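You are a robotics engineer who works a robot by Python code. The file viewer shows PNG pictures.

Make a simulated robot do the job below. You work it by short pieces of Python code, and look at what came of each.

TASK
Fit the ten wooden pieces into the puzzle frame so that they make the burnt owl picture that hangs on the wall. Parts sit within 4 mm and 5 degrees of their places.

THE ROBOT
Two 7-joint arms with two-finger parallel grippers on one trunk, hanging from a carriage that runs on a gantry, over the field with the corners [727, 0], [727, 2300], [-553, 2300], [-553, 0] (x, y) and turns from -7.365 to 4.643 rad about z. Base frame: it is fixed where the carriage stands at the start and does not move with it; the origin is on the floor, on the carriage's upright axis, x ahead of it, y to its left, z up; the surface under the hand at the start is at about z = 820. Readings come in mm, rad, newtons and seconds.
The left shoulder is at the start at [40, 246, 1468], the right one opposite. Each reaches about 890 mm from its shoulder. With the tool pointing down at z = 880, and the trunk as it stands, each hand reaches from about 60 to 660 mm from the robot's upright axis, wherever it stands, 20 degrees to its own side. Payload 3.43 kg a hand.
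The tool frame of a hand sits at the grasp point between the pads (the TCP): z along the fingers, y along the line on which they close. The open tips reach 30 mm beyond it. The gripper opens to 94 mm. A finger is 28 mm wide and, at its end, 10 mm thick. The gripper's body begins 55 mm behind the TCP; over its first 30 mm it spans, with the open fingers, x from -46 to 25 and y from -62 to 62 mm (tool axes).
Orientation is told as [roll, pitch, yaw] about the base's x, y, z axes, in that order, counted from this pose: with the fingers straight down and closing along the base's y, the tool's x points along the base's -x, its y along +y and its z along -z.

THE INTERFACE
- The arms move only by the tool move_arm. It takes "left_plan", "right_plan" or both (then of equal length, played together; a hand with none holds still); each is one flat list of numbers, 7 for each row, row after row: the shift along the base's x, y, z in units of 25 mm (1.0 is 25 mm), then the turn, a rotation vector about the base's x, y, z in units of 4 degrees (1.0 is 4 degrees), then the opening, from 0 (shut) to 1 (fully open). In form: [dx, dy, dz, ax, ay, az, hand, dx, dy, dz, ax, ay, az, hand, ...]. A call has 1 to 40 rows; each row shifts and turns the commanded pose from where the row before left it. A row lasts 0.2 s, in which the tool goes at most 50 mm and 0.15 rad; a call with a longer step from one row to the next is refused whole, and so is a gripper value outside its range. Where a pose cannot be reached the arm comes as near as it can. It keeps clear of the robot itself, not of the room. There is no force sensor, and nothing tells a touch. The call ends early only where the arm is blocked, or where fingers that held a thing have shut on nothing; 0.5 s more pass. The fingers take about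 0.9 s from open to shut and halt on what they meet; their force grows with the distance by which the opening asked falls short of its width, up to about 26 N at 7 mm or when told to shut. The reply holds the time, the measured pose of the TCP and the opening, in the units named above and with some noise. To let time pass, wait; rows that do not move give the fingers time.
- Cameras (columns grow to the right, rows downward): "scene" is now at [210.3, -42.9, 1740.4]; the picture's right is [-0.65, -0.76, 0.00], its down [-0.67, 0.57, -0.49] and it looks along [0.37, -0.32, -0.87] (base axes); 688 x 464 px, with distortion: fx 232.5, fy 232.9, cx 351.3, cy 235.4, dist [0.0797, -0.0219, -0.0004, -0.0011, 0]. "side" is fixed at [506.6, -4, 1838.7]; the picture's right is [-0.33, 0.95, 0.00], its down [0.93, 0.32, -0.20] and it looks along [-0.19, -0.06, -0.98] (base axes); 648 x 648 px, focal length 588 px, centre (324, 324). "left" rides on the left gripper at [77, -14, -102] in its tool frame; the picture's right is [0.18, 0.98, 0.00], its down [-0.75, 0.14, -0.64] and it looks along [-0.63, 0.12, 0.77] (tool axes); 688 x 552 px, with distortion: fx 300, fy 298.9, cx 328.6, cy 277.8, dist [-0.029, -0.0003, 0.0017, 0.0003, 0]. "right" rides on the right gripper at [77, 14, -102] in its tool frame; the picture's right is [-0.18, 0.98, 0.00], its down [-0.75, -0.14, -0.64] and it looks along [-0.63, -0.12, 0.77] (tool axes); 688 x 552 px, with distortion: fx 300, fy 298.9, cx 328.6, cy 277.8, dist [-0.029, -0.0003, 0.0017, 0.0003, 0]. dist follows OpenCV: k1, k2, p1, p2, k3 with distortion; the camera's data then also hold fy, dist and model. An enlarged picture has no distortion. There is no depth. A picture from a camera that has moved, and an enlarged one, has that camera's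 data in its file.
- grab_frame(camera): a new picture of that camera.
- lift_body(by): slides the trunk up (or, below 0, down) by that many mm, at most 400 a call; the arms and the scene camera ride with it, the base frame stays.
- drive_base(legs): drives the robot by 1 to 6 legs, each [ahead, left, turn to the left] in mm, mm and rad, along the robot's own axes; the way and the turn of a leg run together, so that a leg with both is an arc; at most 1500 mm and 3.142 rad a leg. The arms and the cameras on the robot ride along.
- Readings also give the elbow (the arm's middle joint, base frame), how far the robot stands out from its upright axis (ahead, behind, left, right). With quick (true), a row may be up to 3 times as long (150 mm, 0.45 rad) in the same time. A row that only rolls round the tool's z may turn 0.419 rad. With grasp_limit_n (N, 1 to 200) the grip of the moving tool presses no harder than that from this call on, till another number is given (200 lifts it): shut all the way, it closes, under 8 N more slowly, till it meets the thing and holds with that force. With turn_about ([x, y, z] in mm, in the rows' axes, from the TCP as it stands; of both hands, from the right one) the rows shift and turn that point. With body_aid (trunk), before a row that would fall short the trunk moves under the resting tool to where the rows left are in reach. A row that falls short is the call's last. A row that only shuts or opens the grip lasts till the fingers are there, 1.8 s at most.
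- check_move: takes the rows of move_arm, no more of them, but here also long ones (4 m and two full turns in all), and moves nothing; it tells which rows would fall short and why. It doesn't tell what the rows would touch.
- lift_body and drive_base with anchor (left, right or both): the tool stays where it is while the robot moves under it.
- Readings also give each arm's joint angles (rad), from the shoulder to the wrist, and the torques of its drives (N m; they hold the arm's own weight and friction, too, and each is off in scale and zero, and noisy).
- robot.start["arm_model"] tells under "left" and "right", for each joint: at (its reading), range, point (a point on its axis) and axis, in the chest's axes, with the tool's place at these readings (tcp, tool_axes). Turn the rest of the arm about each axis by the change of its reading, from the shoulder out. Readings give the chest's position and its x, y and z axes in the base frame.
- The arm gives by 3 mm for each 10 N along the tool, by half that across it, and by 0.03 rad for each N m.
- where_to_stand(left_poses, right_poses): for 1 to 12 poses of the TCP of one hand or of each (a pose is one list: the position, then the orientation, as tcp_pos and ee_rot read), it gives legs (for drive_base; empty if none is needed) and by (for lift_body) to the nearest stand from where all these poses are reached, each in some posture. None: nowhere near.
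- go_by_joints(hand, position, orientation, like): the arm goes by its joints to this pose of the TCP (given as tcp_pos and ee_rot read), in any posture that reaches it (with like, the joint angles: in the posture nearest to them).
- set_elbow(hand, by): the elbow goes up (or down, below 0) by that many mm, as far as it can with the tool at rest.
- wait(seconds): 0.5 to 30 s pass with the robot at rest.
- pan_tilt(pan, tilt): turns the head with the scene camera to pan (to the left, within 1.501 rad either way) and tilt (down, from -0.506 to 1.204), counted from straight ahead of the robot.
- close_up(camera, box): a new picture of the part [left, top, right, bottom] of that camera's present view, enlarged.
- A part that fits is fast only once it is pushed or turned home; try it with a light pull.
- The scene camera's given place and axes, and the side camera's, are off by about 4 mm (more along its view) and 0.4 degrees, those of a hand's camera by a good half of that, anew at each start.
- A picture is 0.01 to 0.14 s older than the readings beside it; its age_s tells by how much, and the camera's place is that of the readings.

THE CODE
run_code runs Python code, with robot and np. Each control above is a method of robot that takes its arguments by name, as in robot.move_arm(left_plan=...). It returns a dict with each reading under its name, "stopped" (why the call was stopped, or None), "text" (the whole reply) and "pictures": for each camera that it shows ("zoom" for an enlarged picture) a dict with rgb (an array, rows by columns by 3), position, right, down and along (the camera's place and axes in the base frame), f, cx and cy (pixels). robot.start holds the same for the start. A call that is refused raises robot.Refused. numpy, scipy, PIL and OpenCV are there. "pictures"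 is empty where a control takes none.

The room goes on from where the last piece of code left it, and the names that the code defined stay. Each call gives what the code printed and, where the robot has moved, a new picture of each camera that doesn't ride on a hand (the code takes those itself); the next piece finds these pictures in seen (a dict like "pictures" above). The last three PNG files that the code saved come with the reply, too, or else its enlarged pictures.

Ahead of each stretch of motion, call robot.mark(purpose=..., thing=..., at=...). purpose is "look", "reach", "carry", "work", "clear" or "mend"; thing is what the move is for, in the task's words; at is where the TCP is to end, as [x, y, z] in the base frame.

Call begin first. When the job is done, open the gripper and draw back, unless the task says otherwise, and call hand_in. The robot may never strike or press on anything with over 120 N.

Request:
begin()

```text
The code runs in /workdir/runs/start0.
time_s: 0.0
left_tcp_pos: [601.9, 12.4, 1094.3]
left_ee_rot: [0.0, -0.001, 0.0]
left_opening: 94.0
left_joint angles: [0.688, -0.257, -0.312, 1.066, 0.035, -1.792, 0.367]
left_joint torques: [21.07, -5.97, -1.15, 7.28, -0.13, 0.07, 0.08]
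left_elbow: [271.0, 149.4, 1234.1]
right_tcp_pos: [201.1, -249.9, 1041.3]
right_ee_rot: [-0.002, 0.0, 0.0]
right_opening: 94.0
right_joint angles: [-0.712, 0.133, -0.086, 2.482, 0.229, -1.766, -0.073]
right_joint torques: [-2.09, 1.64, 0.53, 8.06, 0.01, 0.01, -0.05]
right_elbow: [-153.3, -289.2, 1192.5]
trunk travel left (down, up): [-781.0, 0.0]
robot x, y, heading: [-0.5, -1.2, 0.004]
stands out: [651.0, 227.0, 316.0, 345.0]
chest position: [-1.1, 0.2, 1467.7]
chest axes: [[1.0, 0.0, 0.0], [0.0, 1.0, 0.0], [0.0, 0.0, 1.0]]
head pan, tilt: [-0.707, 1.063]
at 0 s; pictures: scene, side
```

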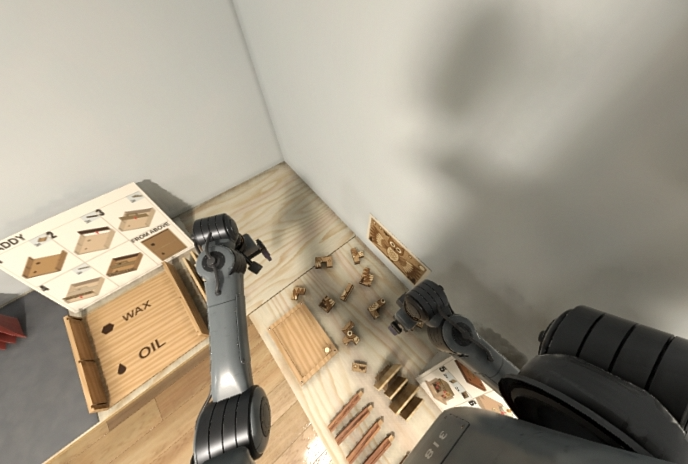

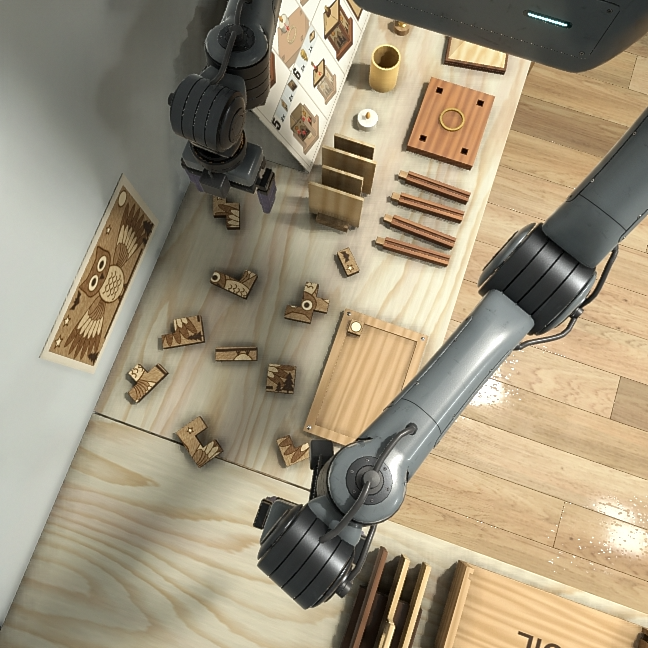

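```python
from PIL import Image
import cv2, json
print({k:(v if k not in('pictures','text') else '...') for k,v in robot.start.items()})
def save(a,n): Image.fromarray(a).save(n)
z1=robot.close_up(camera='side',box=[20,160,240,380])
print(z1['text'])
p=z1['pictures']['zoom']; print({k:(v if k!='rgb' else v.shape) for k,v in p.items()})
save(p['rgb'],'a.png')
z2=robot.close_up(camera='side',box=[110,170,440,500])
save(z2['pictures']['zoom']['rgb'],'b.png')
z3=robot.close_up(camera='side',box=[290,300,440,450])
save(z3['pictures']['zoom']['rgb'],'c.png')
```

```text
{'stopped': None, 'text': '...', 'time_s': 0.0, 'left_tcp_pos': [601.9, 12.4, 1094.3], 'left_ee_rot': [0.0, -0.001, 0.0], 'left_opening': 94.0, 'left_joint angles': [0.688, -0.257, -0.312, 1.066, 0.035, -1.792, 0.367], 'left_joint torques': [21.07, -5.97, -1.15, 7.28, -0.13, 0.07, 0.08], 'left_elbow': [271.0, 149.4, 1234.1], 'right_tcp_pos': [201.1, -249.9, 1041.3], 'right_ee_rot': [-0.002, 0.0, 0.0], 'right_opening': 94.0, 'right_joint angles': [-0.712, 0.133, -0.086, 2.482, 0.229, -1.766, -0.073], 'right_joint torques': [-2.09, 1.64, 0.53, 8.06, 0.01, 0.01, -0.05], 'right_elbow': [-153.3, -289.2, 1192.5], 'trunk travel left (down, up)': [-781.0, 0.0], 'robot x, y, heading': [-0.5, -1.2, 0.004], 'stands out': [651.0, 227.0, 316.0, 345.0], 'chest position': [-1.1, 0.2, 1467.7], 'chest axes': [[1.0, 0.0, 0.0], [0.0, 1.0, 0.0], [0.0, 0.0, 1.0]], 'head pan, tilt': [-0.707, 1.063], 'pictures': '...', 'arm_model': {'left': {'at': [0.68783, -0.25709, -0.31189, 1.06587, 0.0356, -1.7928, 0.36669], 'range': [[-1.15192, 2.96706], [-0.40143, 2.56563], [-2.56563, 2.56563], [0.03491, 2.51327], [-1.46608, 1.46608], [-2.00713, 2.00713], [-3.00197, 3.00197]], 'point': [[40.0, 173.2, 0.0], [40.0, 246.2, 0.0], [102.4, 220.3, -75.9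], [269.5, 150.7, -232.4], [529.8, 39.9, -200.6], [601.0, 12.6, -183.4], [601.0, 12.6, -238.4]], 'axis': [[0.0, -1.0, 0.0], [0.7726, 0.0, 0.6348], [-0.614, 0.2543, 0.7472], [-0.3908, -0.9204, -0.0078], [-0.2056, 0.079, 0.9755], [-0.3586, -0.9335, 0.0], [0.0, 0.0, 1.0]], 'slides': [False, False, False, False, False, False, False], 'tcp': [601.0, 12.6, -373.4], 'tool_axes': [[-1.0, 0.0001, 0.0], [0.0001, 1.0, 0.0], [0.0, 0.0, -1.0]]}, 'right': {'at': [-0.71192, 0.13282, -0.08587, 2.48168, 0.22881, -1.76575, -0.07278], 'range': [[-1.15192, 2.96706], [-0.40143, 2.56563], [-2.56563, 2.56563], [0.03491, 2.51327], [-1.46608, 1.46608], [-2.00713, 2.00713], [-3.00197, 3.00197]], 'point': [[40.0, -173.2, 0.0], [40.0, -246.2, 0.0], [-25.8, -259.6, -76.3], [-156.0, -288.4, -274.8], [124.4, -244.5, -252.1], [200.9, -250.1, -237.0], [200.9, -250.1, -292.0]], 'axis': [[0.0, -1.0, 0.0], [-0.7571, 0.0, 0.6533], [-0.6476, -0.1324, -0.7504], [0.1511, -0.9875, 0.0439], [0.1932, -0.0141, -0.9811], [-0.0727, -0.9974, 0.0], [-0.0001, 0.0, -1.0]], 'slides': [False, False, False, False, False, False, False], 'tcp': [200.9, -250.1, -427.0], 'tool_axes': [[-1.0, -0.0001, 0.0001], [-0.0001, 1.0, 0.0], [-0.0001, 0.0, -1.0]]}}}
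2.95 times; it has an f, cx and cy of its own
{'position': array([ 506.6,   -4. , 1838.7]), 'right': array([-0.3264,  0.9452,  0.    ]), 'down': array([ 0.9264,  0.3199, -0.1986]), 'along': array([-0.1878, -0.0648, -0.9801]), 'f': 1730.7, 'cx': 895.4, 'cy': 483.1, 'age_s': 0.044, 'rgb': (648, 648, 3)}
at 0 s; pictures: a.png, b.png, c.png
```

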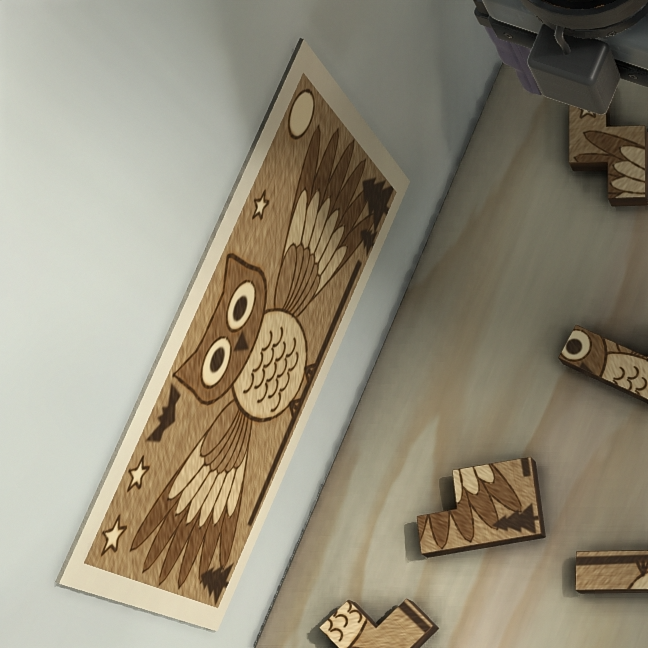

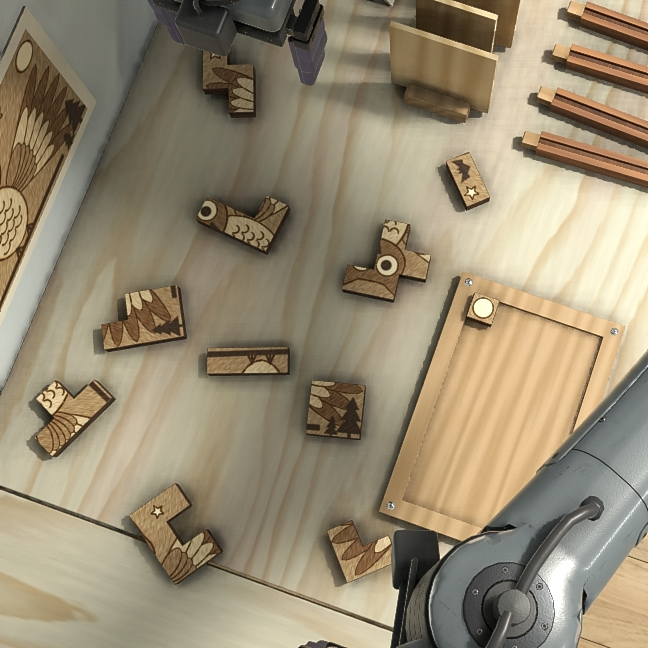

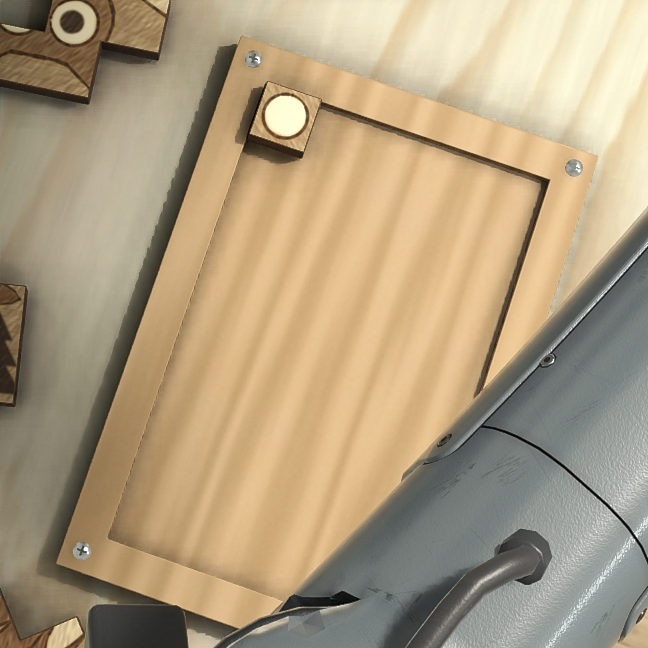

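```python
def proj(p,P):
    P=np.asarray(P,float); d=P-p['position']
    x=d@p['right']; y=d@p['down']; z=d@p['along']
    x=x/z; y=y/z
    fy=p.get('fy',p['f'])
    if p.get('dist') is not None:
        k1,k2,p1,p2,k3=p['dist']; r2=x*x+y*y
        rad=1+k1*r2+k2*r2*r2+k3*r2**3
        x,y=x*rad+2*p1*x*y+p2*(r2+2*x*x), y*rad+p1*(r2+2*y*y)+2*p2*x*y
    return np.stack([p['f']*x+p['cx'],fy*y+p['cy']],-1)
def ray(p,uv):
    uv=np.asarray(uv,float).reshape(-1,2)
    K=np.array([[p['f'],0,p['cx']],[0,p.get('fy',p['f']),p['cy']],[0,0,1]])
    if p.get('dist') is not None:
        n=cv2.undistortPoints(uv.reshape(-1,1,2),K,np.array(p['dist'],float)).reshape(-1,2)
    else: n=(uv-K[:2,2])/[K[0,0],K[1,1]]
    return n[:,:1]*p['right']+n[:,1:]*p['down']+p['along']
def hit(p,uv,z):
    d=ray(p,uv); t=(z-p['position'][2])/d[:,2]
    return p['position']+d*t[:,None]
# ortho view: picture right = -x, picture down = +y (as one sees when facing the wall at -y)
def ortho(p,xr,yr,z,s=4):
    xs=np.arange(xr[1],xr[0],-1/s); ys=np.arange(yr[0],yr[1],1/s)
    X,Y=np.meshgrid(xs,ys); P=np.stack([X,Y,np.full_like(X,z)],-1)
    uv=proj(p,P).astype(np.float32)
    return cv2.remap(p['rgb'],uv[...,0],uv[...,1],cv2.INTER_CUBIC)
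side0=robot.start['pictures']['side']; scene0=robot.start['pictures']['scene']
print({k:v for k,v in scene0.items() if k!='rgb'})
pz3=z3['pictures']['zoom']
print(hit(pz3,[[241,37],[598,155],[56,564],[550,179],[108,539]],828))
print(hit(pz3,[[267,81],[322,98],[304,150],[250,133]],840))
print(hit(side0,[[225,210],[235,283],[346,262],[308,303],[185,332],[236,353],[281,378],[146,381],[198,440],[292,450]],840))
sc=robot.close_up(camera='scene',box=[255,230,425,400]); psc=sc['pictures']['zoom']; save(psc['rgb'],'a.png')
sw=robot.close_up(camera='scene',box=[355,205,440,290]); psw=sw['pictures']['zoom']; save(psw['rgb'],'b.png')
save(ortho(z2['pictures']['zoom'],(100,650),(-400,150),838,2),'c.png')
```

```text
{'position': array([ 210.3,  -42.9, 1740.4]), 'right': array([-0.649 , -0.7608,  0.    ]), 'down': array([-0.665 ,  0.5672, -0.4859]), 'along': array([ 0.3697, -0.3153, -0.874 ]), 'f': 232.5, 'cx': 351.3, 'cy': 235.4, 'fy': 232.9, 'dist': array([ 0.0797, -0.0219, -0.0004, -0.0011,  0.    ]), 'model': 'radial', 'age_s': 0.028}
[[274.11719681 -43.56790907 828.        ]
 [273.38117905 108.60582668 828.        ]
 [498.52716198 -44.4211085  828.        ]
 [289.13108307  93.16994776 828.        ]
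 [482.75461254 -28.34157793 828.        ]]
[[290.66593507 -27.41635521 840.        ]
 [290.07425719  -4.32160021 840.        ]
 [312.58696233  -4.47177597 840.        ]
 [313.07594613 -27.09253148 840.        ]]
[[ 175.09866213 -307.47285918  840.        ]
 [ 296.77870607 -242.02007909  840.        ]
 [ 196.5513535   -69.77014357  840.        ]
 [ 288.97982755 -108.66311444  840.        ]
 [ 407.03968758 -292.63098081  840.        ]
 [ 412.5747798  -196.26047107  840.        ]
 [ 427.79357864 -108.60678713  840.        ]
 [ 507.54001383 -323.88188329  840.        ]
 [ 570.3585288  -204.19755714  840.        ]
 [ 534.55341228  -50.55957119  840.        ]]
at 0 s; pictures: a.png, b.png, c.png
```

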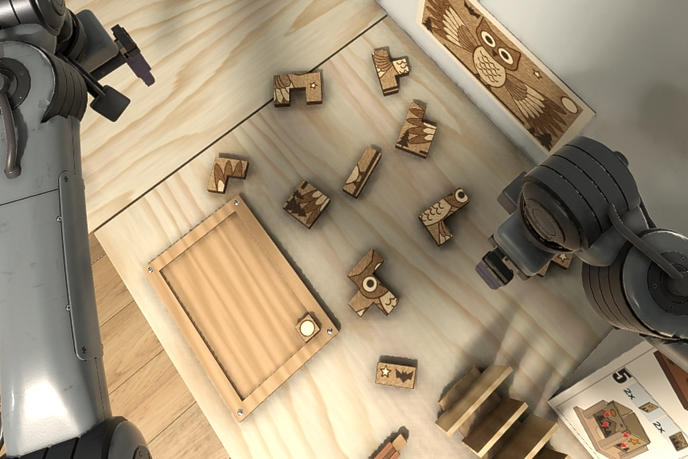

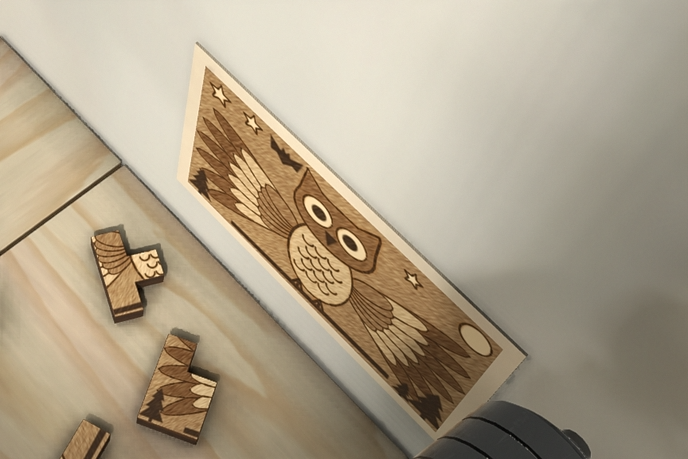

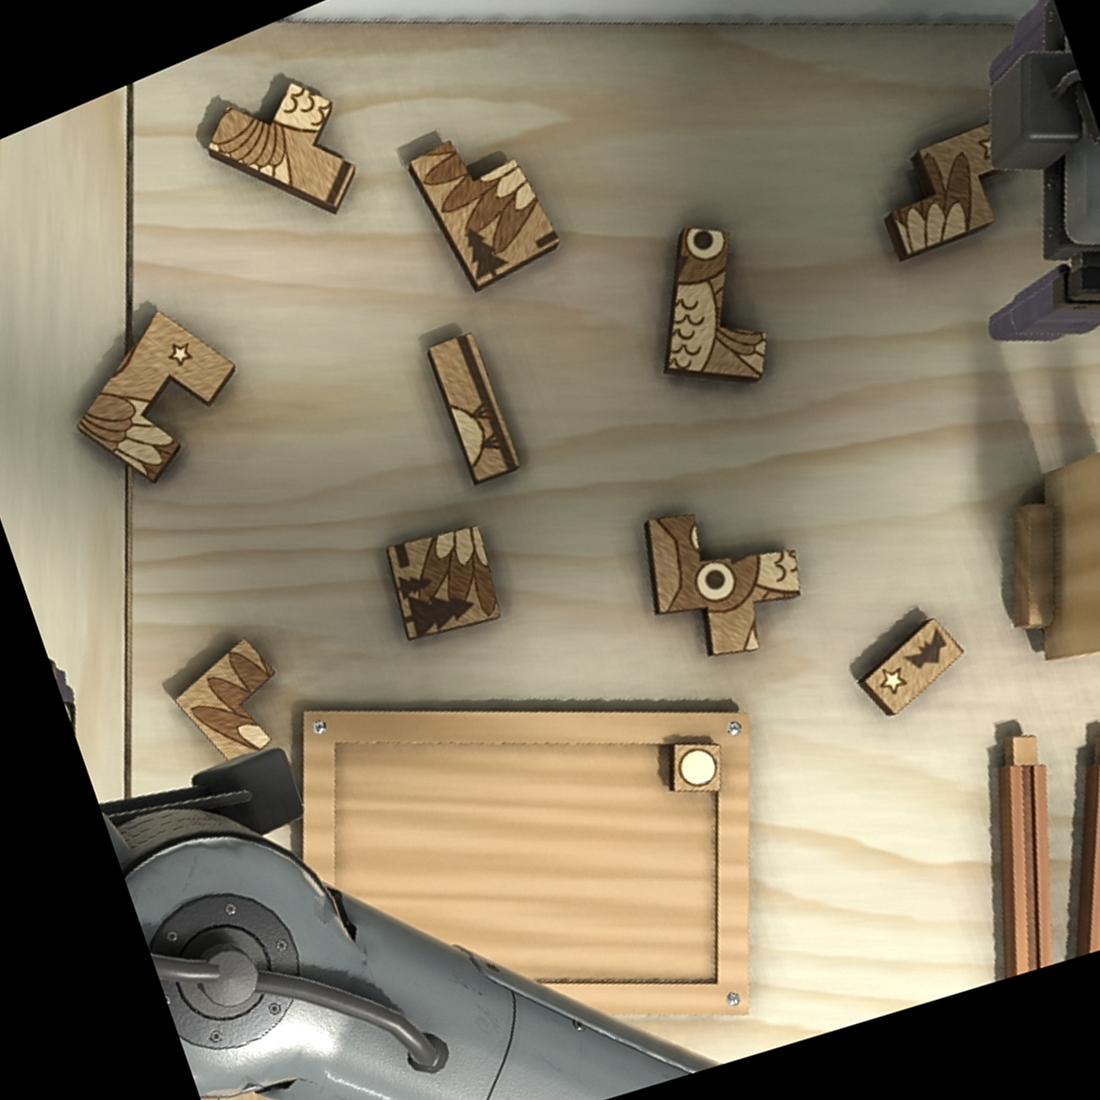

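```python
pw=z1['pictures']['zoom']
src=np.float32([[85,563],[304,73],[396,193],[217,607]]) # TL, TR, BR, BL
S=120
H=cv2.getPerspectiveTransform(src,np.float32([[0,0],[8*S,0],[8*S,5*S],[0,5*S]]))
ref=cv2.warpPerspective(pw['rgb'],H,(8*S,5*S),flags=cv2.INTER_CUBIC)
g=ref.copy()
for i in range(9): cv2.line(g,(i*S,0),(i*S,5*S),(0,0,255),1)
for j in range(6): cv2.line(g,(0,j*S),(8*S,j*S),(0,0,255),1)
save(g,'a.png')
cent={'W':(175,-305),'L':(295,-245),'D':(195,-67),'F':(290,-108),'P':(408,-293),'I':(413,-196),'O':(428,-108),'T':(508,-328),'U':(571,-202),'V':(538,-50)}
def zoom_at(cam,base,P,half):
    u,v=proj(base,P); 
    if cam=='side': box=[u-half,v-half,u+half,v+half]
    else:
        h,w=base['rgb'].shape[:2]; box=[u-half,v-half*h/w,u+half,v+half*h/w]
    return robot.close_up(camera=cam,box=[int(round(b)) for b in box])['pictures']['zoom']
ZS={};ZC={};t1=[];t2=[]
for k,(x,y) in cent.items():
    ZS[k]=zoom_at('side',side0,[x,y,838],54); ZC[k]=zoom_at('scene',scene0,[x,y,838],57)
    for Z,t in((ZS,t1),(ZC,t2)):
        o=ortho(Z[k],(x-55,x+55),(y-55,y+55),838,3); cv2.putText(o,k,(5,25),0,1,(255,0,0),2); t.append(o)
def grid(t,n): 
    t=list(t)
    while len(t)%n: t.append(np.zeros_like(t[0]))
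    return np.vstack([np.hstack(t[i:i+n]) for i in range(0,len(t),n)])
save(grid(t1,4),'b.png'); save(grid(t2,4),'c.png')
```

```text
at 0 s; pictures: a.png, b.png, c.png
```

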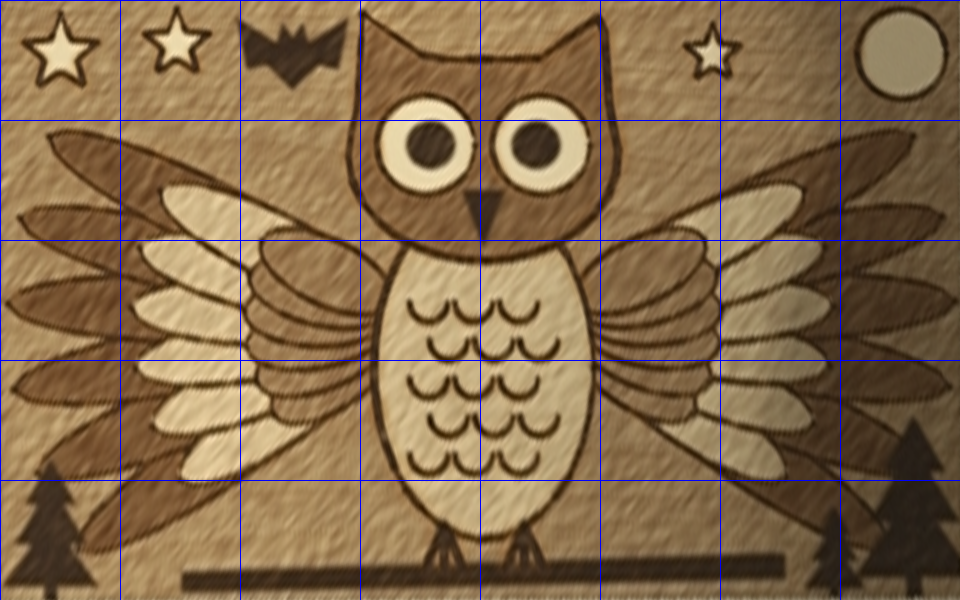

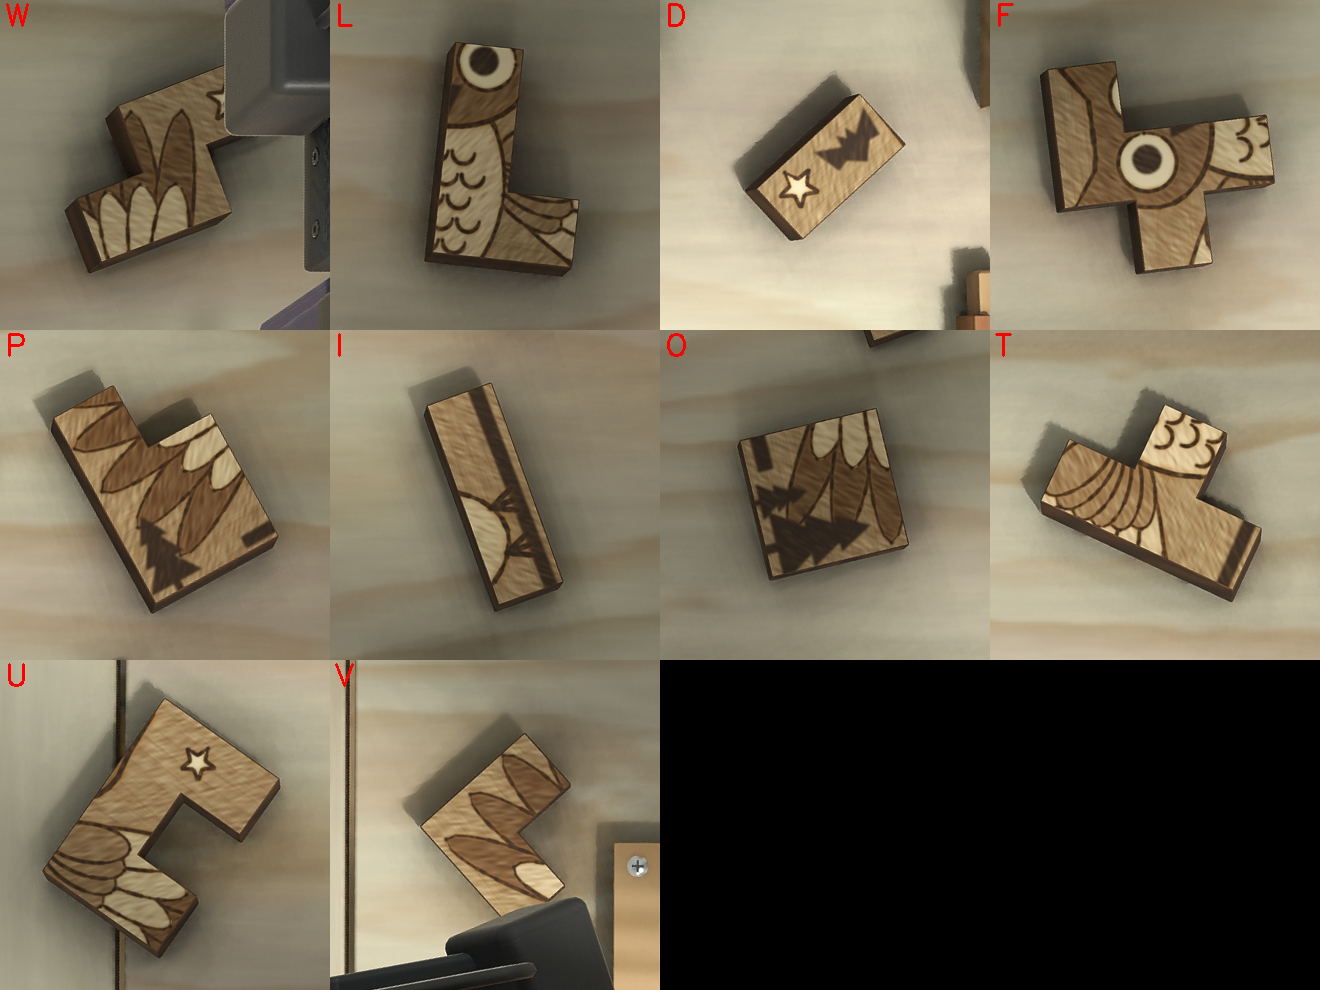

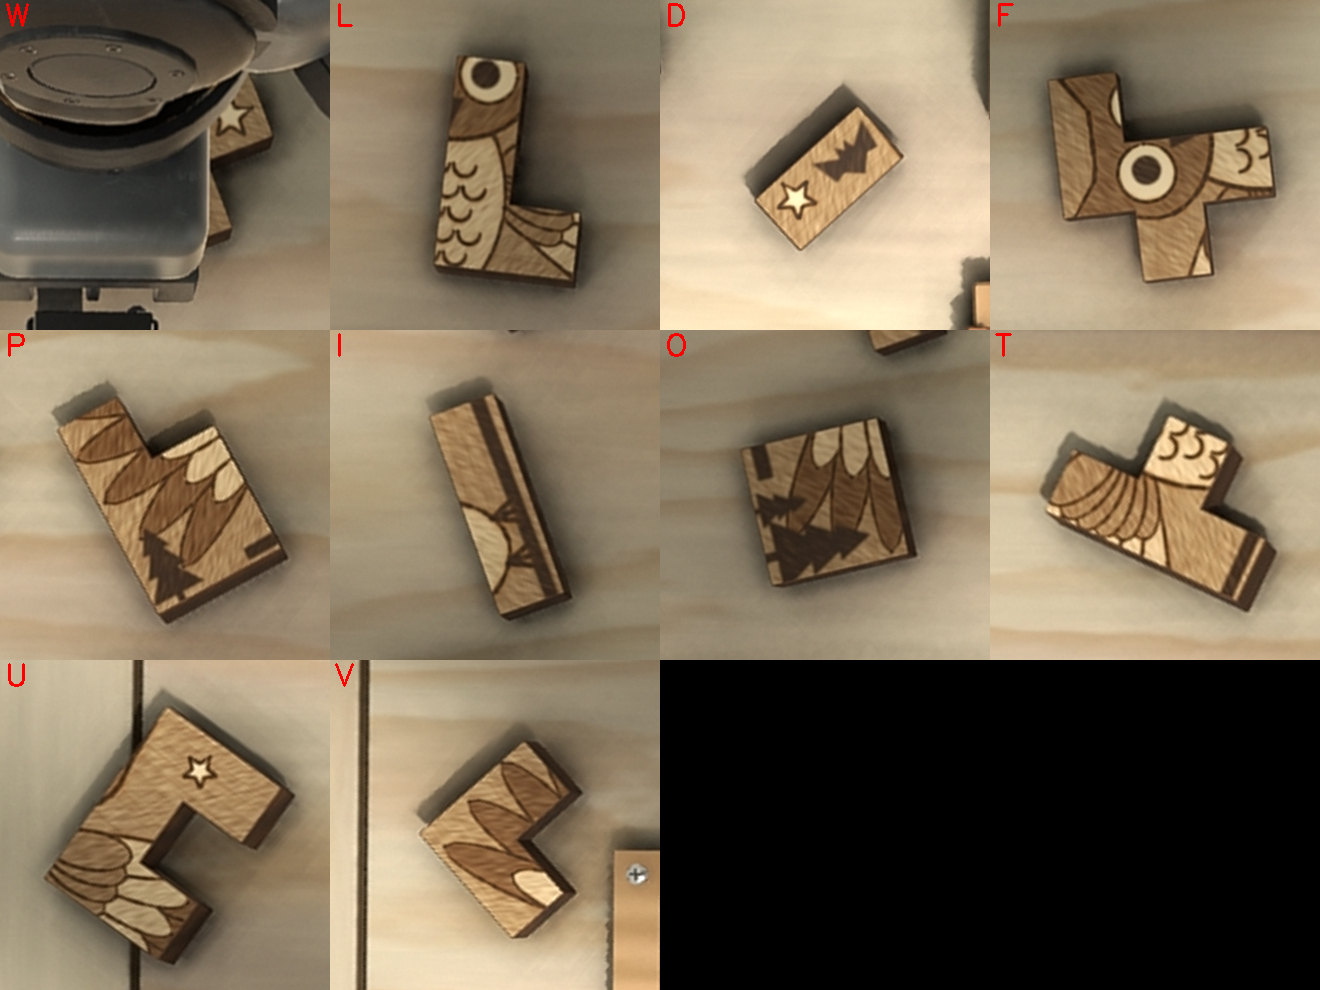

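```python
pl0=robot.grab_frame(camera='left')['pictures']['left']; pr0=robot.grab_frame(camera='right')['pictures']['right']
save(pl0['rgb'],'a.png'); save(pr0['rgb'],'b.png')
print({k:v for k,v in pl0.items() if k!='rgb'}); print({k:v for k,v in pr0.items() if k!='rgb'})
a=robot.close_up(camera='side',box=[175,120,283,228])['pictures']['zoom']['rgb']
b=robot.close_up(camera='scene',box=[185,205,300,283])['pictures']['zoom']['rgb']
save(np.hstack([a,np.pad(b,((0,648-b.shape[0]),(0,0),(0,0)))]),'c.png')
```

```text
{'position': array([ 5.2430e+02, -7.0000e-01,  1.1957e+03]), 'right': array([-1.837e-01,  9.830e-01,  3.000e-04]), 'down': array([0.7534, 0.1406, 0.6423]), 'along': array([ 0.6313,  0.1182, -0.7664]), 'f': 300.0, 'cx': 328.6, 'cy': 277.8, 'fy': 298.9, 'dist': array([-0.029 , -0.0003,  0.0017,  0.0003,  0.    ]), 'model': 'radial', 'age_s': 0.037}
{'position': array([ 122.9, -235. , 1142.8]), 'right': array([1.832e-01, 9.830e-01, 7.000e-04]), 'down': array([ 0.7537, -0.141 ,  0.6419]), 'along': array([ 0.6311, -0.117 , -0.7668]), 'f': 300.0, 'cx': 328.6, 'cy': 277.8, 'fy': 298.9, 'dist': array([-0.029 , -0.0003,  0.0017,  0.0003,  0.    ]), 'model': 'radial', 'age_s': 0.047}
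at 0 s; pictures: a.png, b.png, c.png
```

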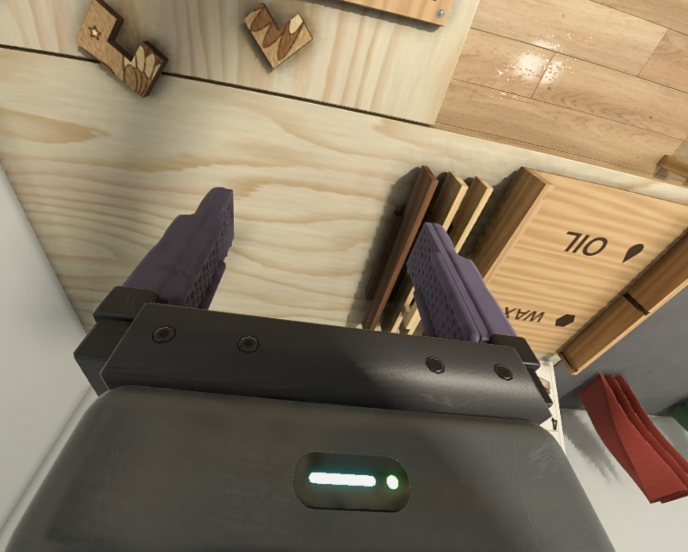

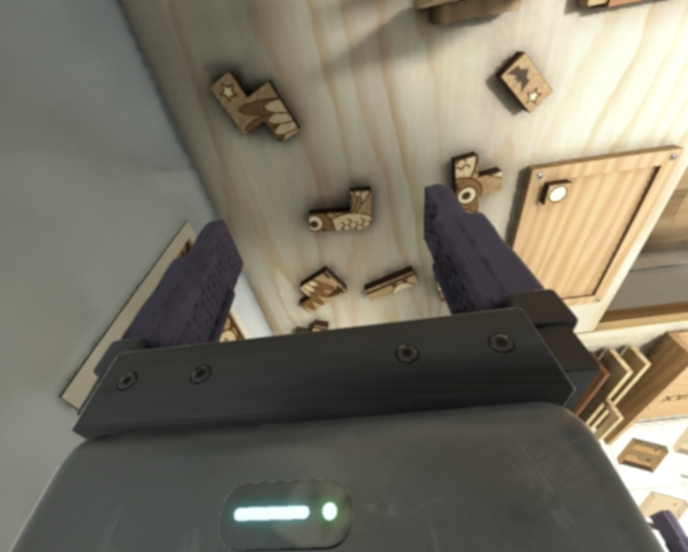

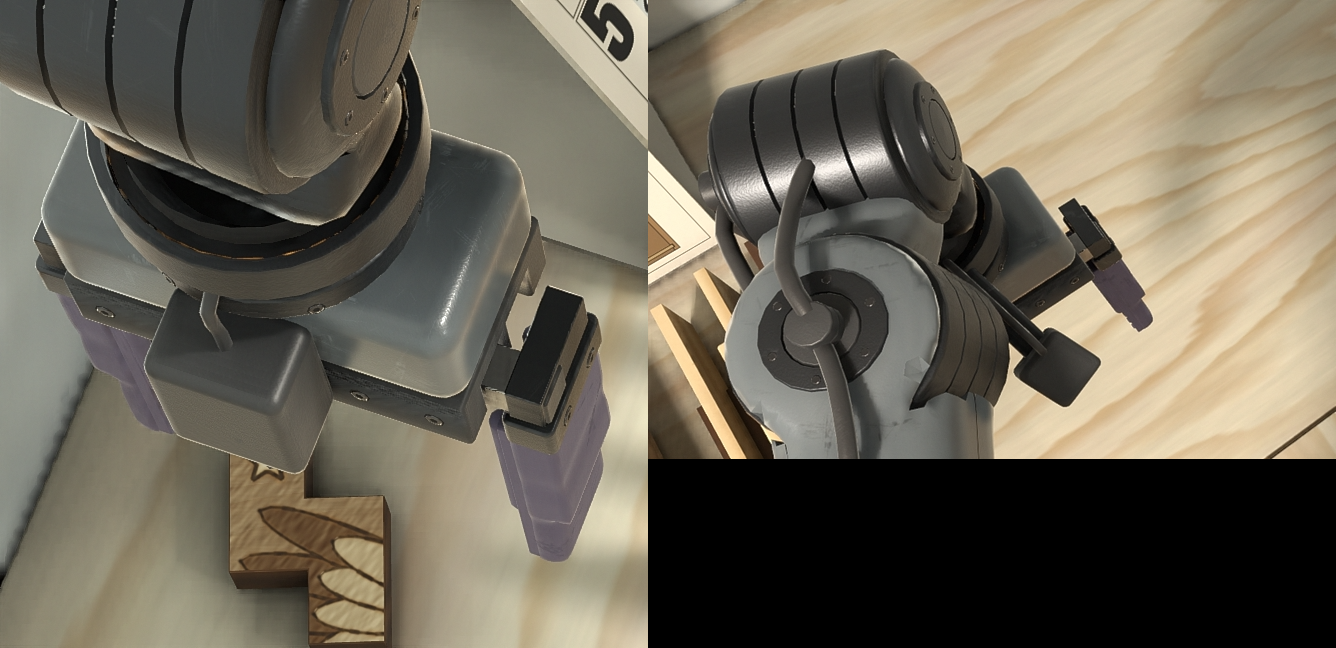

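```python
from scipy.spatial.transform import Rotation as Rot
R0=np.diag([-1.,1,-1])
def Rtool(rpy): return Rot.from_euler('xyz',rpy).as_matrix()@R0
def plane_view(p,O,ex,ey,w,h,s):
    a=np.arange(w[0],w[1],1/s); b=np.arange(h[0],h[1],1/s); A,B=np.meshgrid(a,b)
    P=O+A[...,None]*ex+B[...,None]*ey
    uv=proj(p,P).astype(np.float32)
    return cv2.remap(p['rgb'],uv[...,0],uv[...,1],cv2.INTER_CUBIC)
outs=[];raw=[]
for hand,boxes in(('left',[[120,160,320,320],[360,200,560,360]]),('right',[[110,200,310,360],[370,160,570,320]])):
    for b,sg in zip(boxes,(-1,1)):
        r=robot.close_up(camera=hand,box=b); p=r['pictures']['zoom']
        st=robot.start
        R=Rtool(st[hand+'_ee_rot']); T=np.array(st[hand+'_tcp_pos'])
        v=plane_view(p,T+R[:,1]*47*sg,R[:,0],R[:,2],(-25,25),(-40,40),6)
        v=np.clip((v/255.)**0.6*255,0,255).astype(np.uint8)
        for x in(-14,0,14): cv2.line(v,(int((x+25)*6),0),(int((x+25)*6),480),(255,0,0),1)
        for z in(0,30): cv2.line(v,(0,(z+40)*6),(300,(z+40)*6),(255,0,0),1)
        outs.append(v); raw.append(np.clip((p['rgb']/255.)**0.6*255,0,255).astype(np.uint8))
print(r.keys())
save(np.hstack(outs),'a.png'); save(grid(raw,2),'b.png')
```

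```text
dict_keys(['stopped', 'text', '3.33 times; it has an f, cx and cy of its own', 'pictures'])
at 0 s; pictures: a.png, b.png
```

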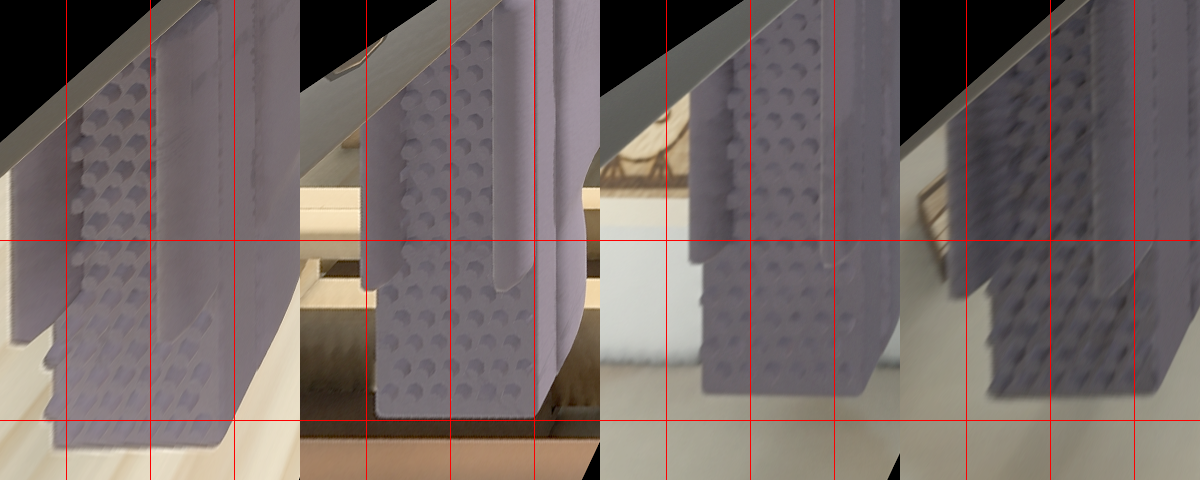

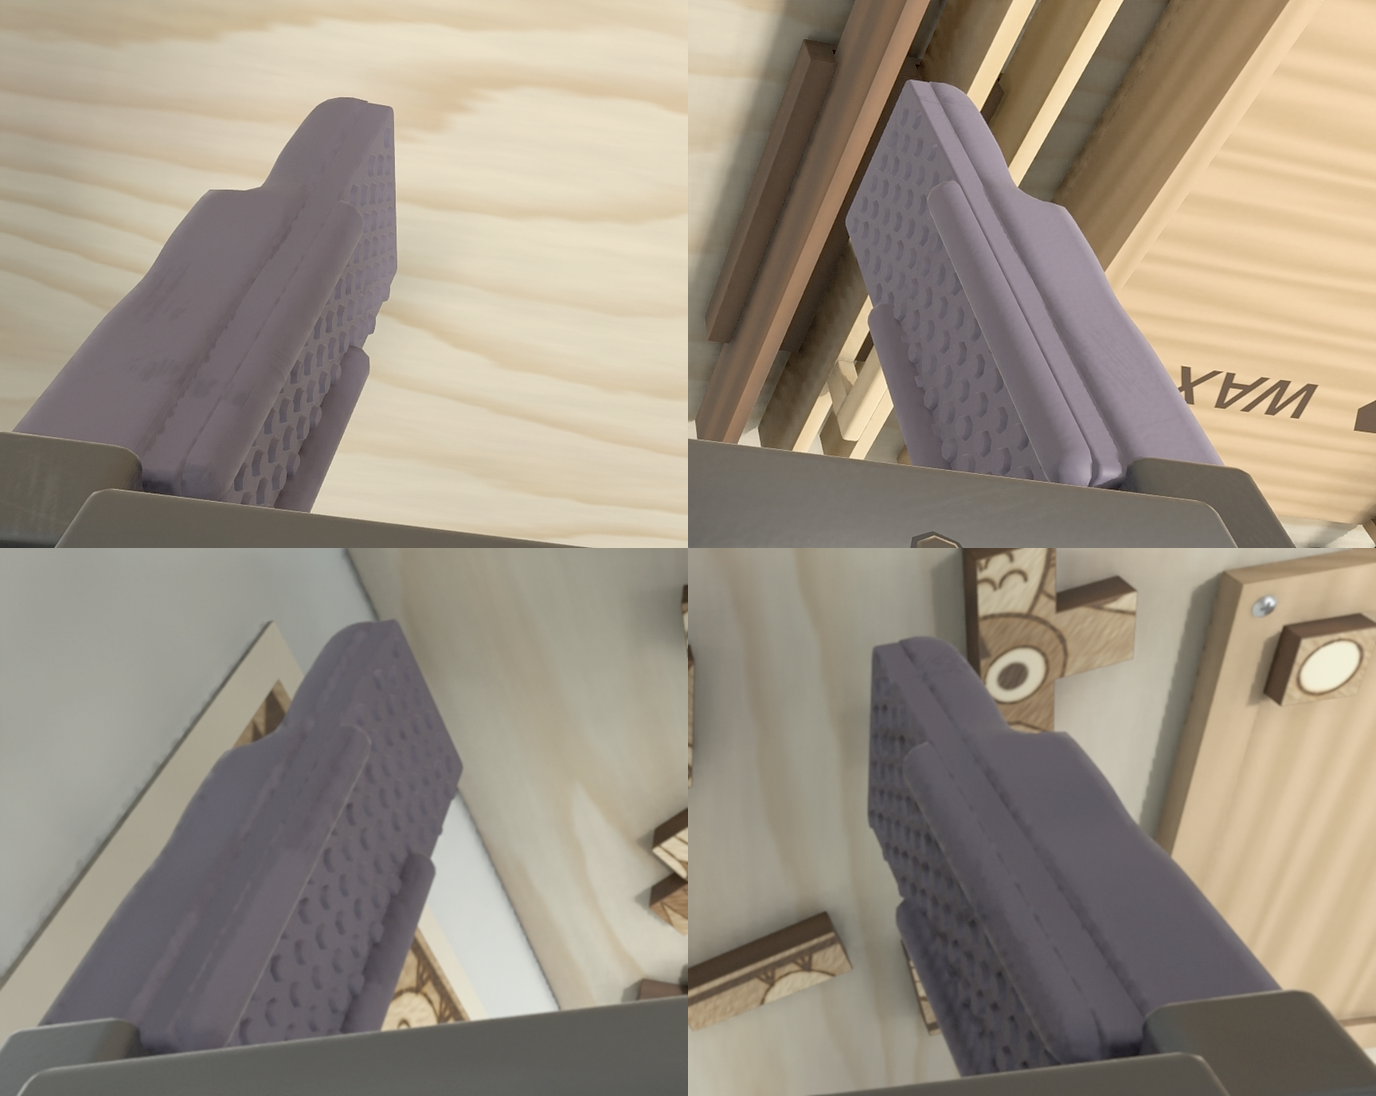

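```python
import time
t=time.time()
for i in range(5):
    r=robot.grab_frame(camera='right'); p=r['pictures']['right']; print(p['position'],p['along'],p['right'])
print(r.keys(), r['text'], time.time()-t)
for i in range(3):
    r=robot.grab_frame(camera='scene'); p=r['pictures']['scene']; print(p['position'],p['along'])
pa=robot.close_up(camera='right',box=[500,150,615,242])['pictures']['zoom']
pb=robot.close_up(camera='left',box=[222,0,337,92])['pictures']['zoom']
pc=robot.close_up(camera='right',box=[572,130,687,222])['pictures']['zoom']
pd=robot.close_up(camera='right',box=[295,165,410,257])['pictures']['zoom']
save(grid([pa['rgb'],pb['rgb'],pc['rgb'],pd['rgb']],2),'a.png')
```

```text
[ 122.9 -235.  1142.8] [ 0.6311 -0.117  -0.7668] [1.832e-01 9.830e-01 7.000e-04]
[ 122.9 -235.  1142.8] [ 0.6311 -0.117  -0.7668] [1.832e-01 9.830e-01 7.000e-04]
[ 122.9 -235.  1142.8] [ 0.6311 -0.117  -0.7668] [1.832e-01 9.830e-01 7.000e-04]
[ 122.9 -235.  1142.8] [ 0.6311 -0.117  -0.7668] [1.832e-01 9.830e-01 7.000e-04]
[ 122.9 -235.  1142.8] [ 0.6311 -0.117  -0.7668] [1.832e-01 9.830e-01 7.000e-04]
dict_keys(['stopped', 'text', 'taken', 'pictures']) taken 2.2839291095733643
[ 210.3  -42.9 1740.4] [ 0.3697 -0.3153 -0.874 ]
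[ 210.3  -42.9 1740.4] [ 0.3697 -0.3153 -0.874 ]
[ 210.3  -42.9 1740.4] [ 0.3697 -0.3153 -0.874 ]
at 0 s; pictures: a.png
```

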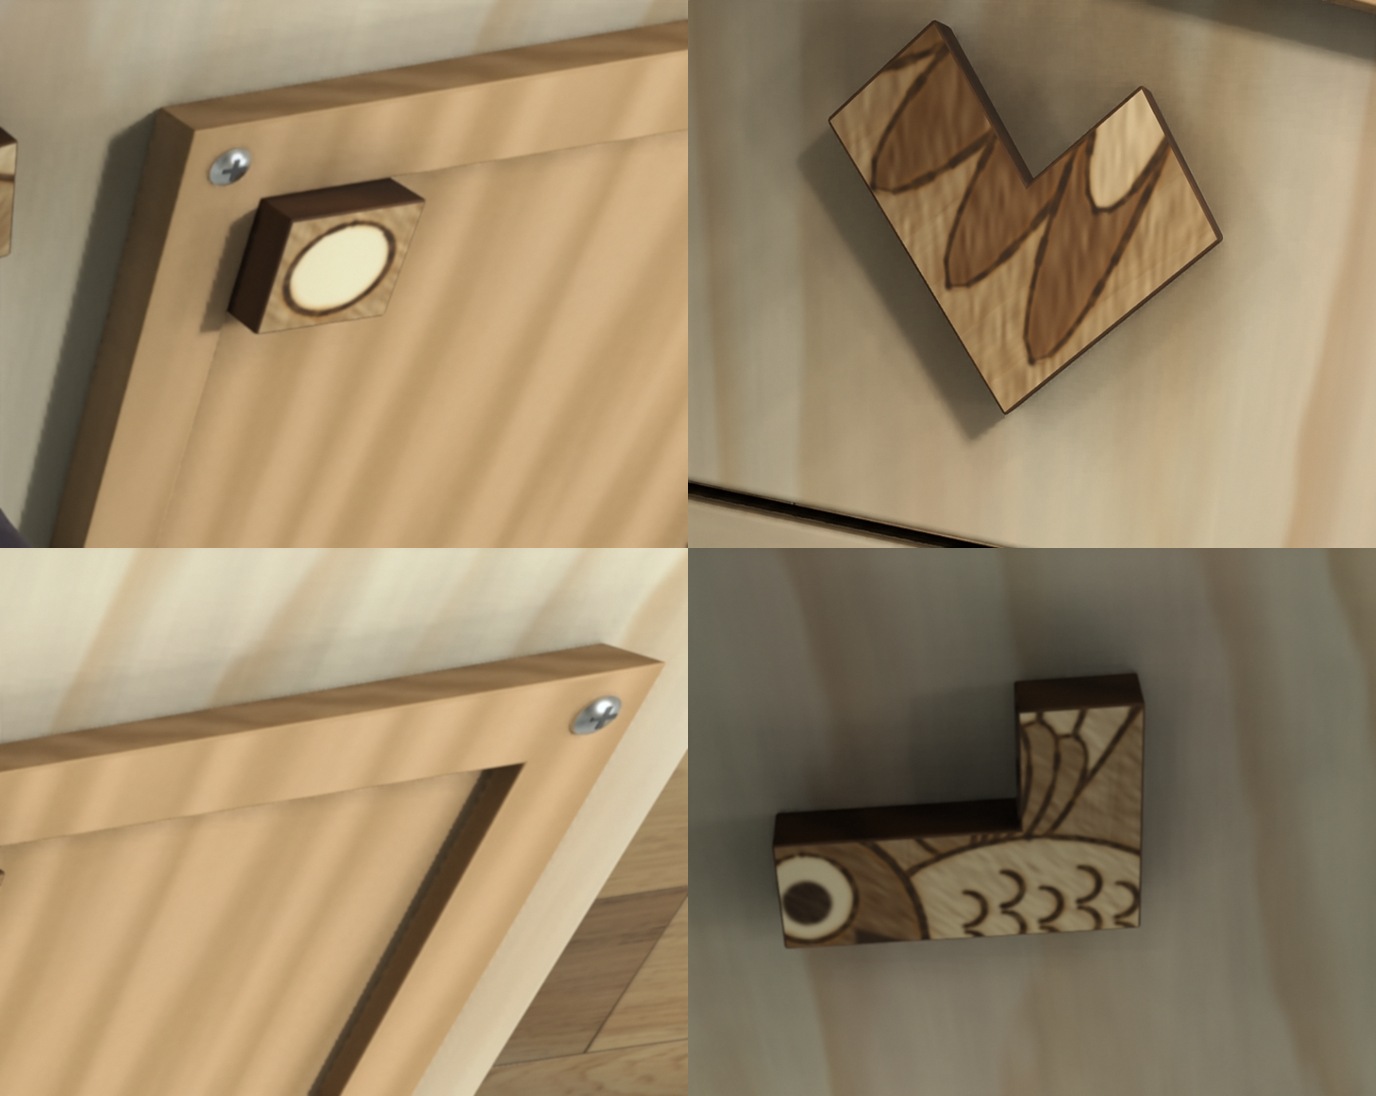

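```python
def vheight(p,uvb,uvt,zb):
    B=hit(p,[uvb],zb)[0]
    hs=np.arange(-30,30,0.02); P=B+hs[:,None]*np.array([0,0,1.])
    e=np.linalg.norm(proj(p,P)-uvt,axis=1); return round(hs[e.argmin()],2),round(e.min(),2),B.round(1)
print('frame',vheight(pa,(165,106),(196,129),820), vheight(pc,(604,644-548),(663,662-548),820))
print('recess',vheight(pc,(525,762-548),(484,769-548),832))
print('moon above rim',vheight(pa,(261,198),(292,221),832),vheight(pa,(389,178),(425,200),832),vheight(pa,(228,312),(258,334),832))
print('L',vheight(pd,(778-688,814-548),(774-688,848-548),820),vheight(pd,(1137-688,673-548),(1144-688,705-548),820))
```

```text
frame (np.float64(11.5), np.float64(1.98), array([271.3, -43.2, 820. ])) (np.float64(11.86), np.float64(0.36), array([272.9, 109.7, 820. ]))
recess (np.float64(-7.36), np.float64(21.11), array([288.5,  94.2, 832. ]))
moon above rim (np.float64(10.5), np.float64(1.37), array([287.5, -28.2, 832. ])) (np.float64(10.7), np.float64(0.08), array([287.8,  -5.4, 832. ])) (np.float64(10.32), np.float64(1.62), array([311.1, -28.1, 832. ]))
L (np.float64(14.24), np.float64(0.64), array([ 280.5, -287. ,  820. ])) (np.float64(14.38), np.float64(1.65), array([ 264.5, -213.6,  820. ]))
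at 0 s; pictures: none, as the robot has not moved
```

```python
from scipy.optimize import least_squares
from scipy import ndimage as ndi
CELLS={'D':[(1,0),(2,0)],'W':[(0,0),(0,1),(1,1),(1,2)],'F':[(3,0),(4,0),(3,1),(2,1),(3,2)],'L':[(4,1),(4,2),(4,3),(5,3)],
'U':[(5,0),(6,0),(5,1),(5,2),(6,2)],'V':[(6,1),(7,1),(7,2)],'O':[(6,3),(7,3),(6,4),(7,4)],'I':[(3,4),(4,4),(5,4)],
'T':[(2,2),(2,3),(2,4),(3,3)],'P':[(0,2),(0,3),(0,4),(1,3),(1,4)],'M':[(7,0)]}
# puzzle coordinates (cell units): X=4-c (base +x), Y=r-2.5 (base +y), origin at the frame's middle
def cellXY(c,r): return np.array([4-(c+.5),(r+.5)-2.5])
CEN={k:np.mean([cellXY(*c) for c in v],0) for k,v in CELLS.items()}
def outline(k):
    E=set()
    for c in CELLS[k]:
        x,y=cellXY(*c); q=[(x-.5,y-.5),(x+.5,y-.5),(x+.5,y+.5),(x-.5,y+.5)]
        for i in range(4):
            e=(q[i],q[(i+1)%4])
            if (e[1],e[0]) in E: E.remove((e[1],e[0]))
            else: E.add(e)
    nx=dict(E); s=min(nx); L=[s]
    while nx[L[-1]]!=s: L.append(nx[L[-1]])
    L=np.array(L); V=[];N=[]
    for i in range(len(L)):
        a=L[i]-L[i-1]; b=L[(i+1)%len(L)]-L[i]
        if abs(a@b)<.5: V.append(L[i]-CEN[k]); N.append(np.array([a[1],-a[0]])+np.array([b[1],-b[0]]))
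    return np.array(V),np.array(N)
OUT={k:outline(k) for k in CELLS}
def poly(k,pitch=24,c=0.6): V,N=OUT[k]; return V*pitch-N*c
def R2(a): return np.array([[np.cos(a),-np.sin(a)],[np.sin(a),np.cos(a)]])
def place(pts,pose,z): 
    q=pts@R2(pose[2]).T+pose[:2]; return np.c_[q,np.full(len(q),z)]
# first guess by matching the wall picture
refg=cv2.cvtColor(ref,cv2.COLOR_RGB2GRAY).astype(np.float32)
def inside_pts(k,step=0.7,c=1.5):
    pl=poly(k,24,c); xs=np.arange(pl[:,0].min(),pl[:,0].max(),step); ys=np.arange(pl[:,1].min(),pl[:,1].max(),step)
    Q=np.stack(np.meshgrid(xs,ys),-1).reshape(-1,2); cnt=pl.astype(np.float32)
    return Q[[cv2.pointPolygonTest(cnt,(float(a),float(b)),False)>0 for a,b in Q]]
def samp(img,uv): return ndi.map_coordinates(img,[uv[...,1],uv[...,0]],order=1,mode='nearest')
def gray(p): return p['rgb'].astype(np.float32).mean(2)
POSE={}
for k in cent:
    Q=inside_pts(k,1.5); G=Q/24+CEN[k]; t=samp(cv2.GaussianBlur(refg,(0,0),5),np.c_[(4-G[:,0])*120,(G[:,1]+2.5)*120]); t=(t-t.mean())/t.std()
    im=cv2.GaussianBlur(gray(ZS[k]),(0,0),3); best=(-1,)
    D=np.stack(np.meshgrid(np.arange(-12,13,1.5),np.arange(-12,13,1.5)),-1).reshape(-1,2)+cent[k]
    for a in np.radians(np.arange(-180,180,3)):
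        W=(Q@R2(a).T)[None]+D[:,None]; W=np.concatenate([W,np.full(W.shape[:2]+(1,),834.5)],-1)
        v=samp(im,proj(ZS[k],W)); v=(v-v.mean(1,keepdims=True))/v.std(1,keepdims=True); s=v@t/len(t)
        if s.max()>best[0]: best=(s.max(),*D[s.argmax()],a)
    POSE[k]=np.array(best[1:]); print(k,round(best[0],2),POSE[k][:2],np.degrees(POSE[k][2]).round())
```

```text
W 0.91 [ 172. -308.] -66.0
L 0.98 [ 295.  -243.5] -6.0
D 0.96 [192.  -65.5] 42.0
F 0.91 [ 290. -108.] 96.0
P 0.95 [ 408.  -294.5] 30.0
I 0.89 [ 413. -196.] 108.0
O 0.93 [ 428.  -109.5] -75.0
T 0.93 [ 506.5 -328. ] 66.0
U 0.86 [ 575.5 -203.5] -36.0
V 0.9 [535.  -48.5] 132.0
at 0 s; pictures: none, as the robot has not moved
```

```python
def zoomP(cam,base,P,margin=4,n=1,minw=None):
    """enlarged picture that holds the 3D points P"""
    uv=proj(base,np.asarray(P,float).reshape(-1,3)); h,w=base['rgb'].shape[:2]
    lo=uv.min(0)-margin; hi=uv.max(0)+margin; c=(lo+hi)/2
    bw=max(hi[0]-lo[0],(hi[1]-lo[1])*w/h,minw or w/6); bw=min(bw,w); bh=bw*h/w
    c=np.clip(c,[bw/2,bh/2],[w-bw/2,h-bh/2])
    box=[int(round(v)) for v in(c[0]-bw/2,c[1]-bh/2,c[0]+bw/2,c[1]+bh/2)]
    ps=[robot.close_up(camera=cam,box=box)['pictures']['zoom'] for i in range(n)]
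    p=dict(ps[0]); p['rgb']=np.mean([q['rgb'] for q in ps],0).round().astype(np.uint8); p['cam']=cam
    return p
ZT=834.5
for k in cent:
    ZS[k]=zoomP('side',side0,place(poly(k),POSE[k],ZT),n=3); ZC[k]=zoomP('scene',scene0,place(poly(k),POSE[k],ZT),n=2)
ZL={k:zoomP('left',pl0,place(poly(k),POSE[k],ZT),10,n=2) for k in 'UV'}
ZR={k:zoomP('right',pr0,place(poly(k),POSE[k],ZT),10,n=2) for k in 'WDLPI'}
def pview(p,pose,z,half=48,s=6):
    R=R2(pose[2]); return plane_view(p,np.array([pose[0],pose[1],z]),np.r_[-R[:,0],0],np.r_[R[:,1],0],(-half,half),(-half,half),s)
save(grid([pview(ZL['U'],POSE['U'],ZT),pview(ZL['V'],POSE['V'],ZT),pview(ZS['U'],POSE['U'],ZT),pview(ZS['V'],POSE['V'],ZT)],2),'a.png')
save(cv2.resize(ZL['V']['rgb'][0:260,100:500],None,fx=3,fy=3,interpolation=cv2.INTER_CUBIC),'b.png')
```

```text
at 0 s; pictures: a.png, b.png
```

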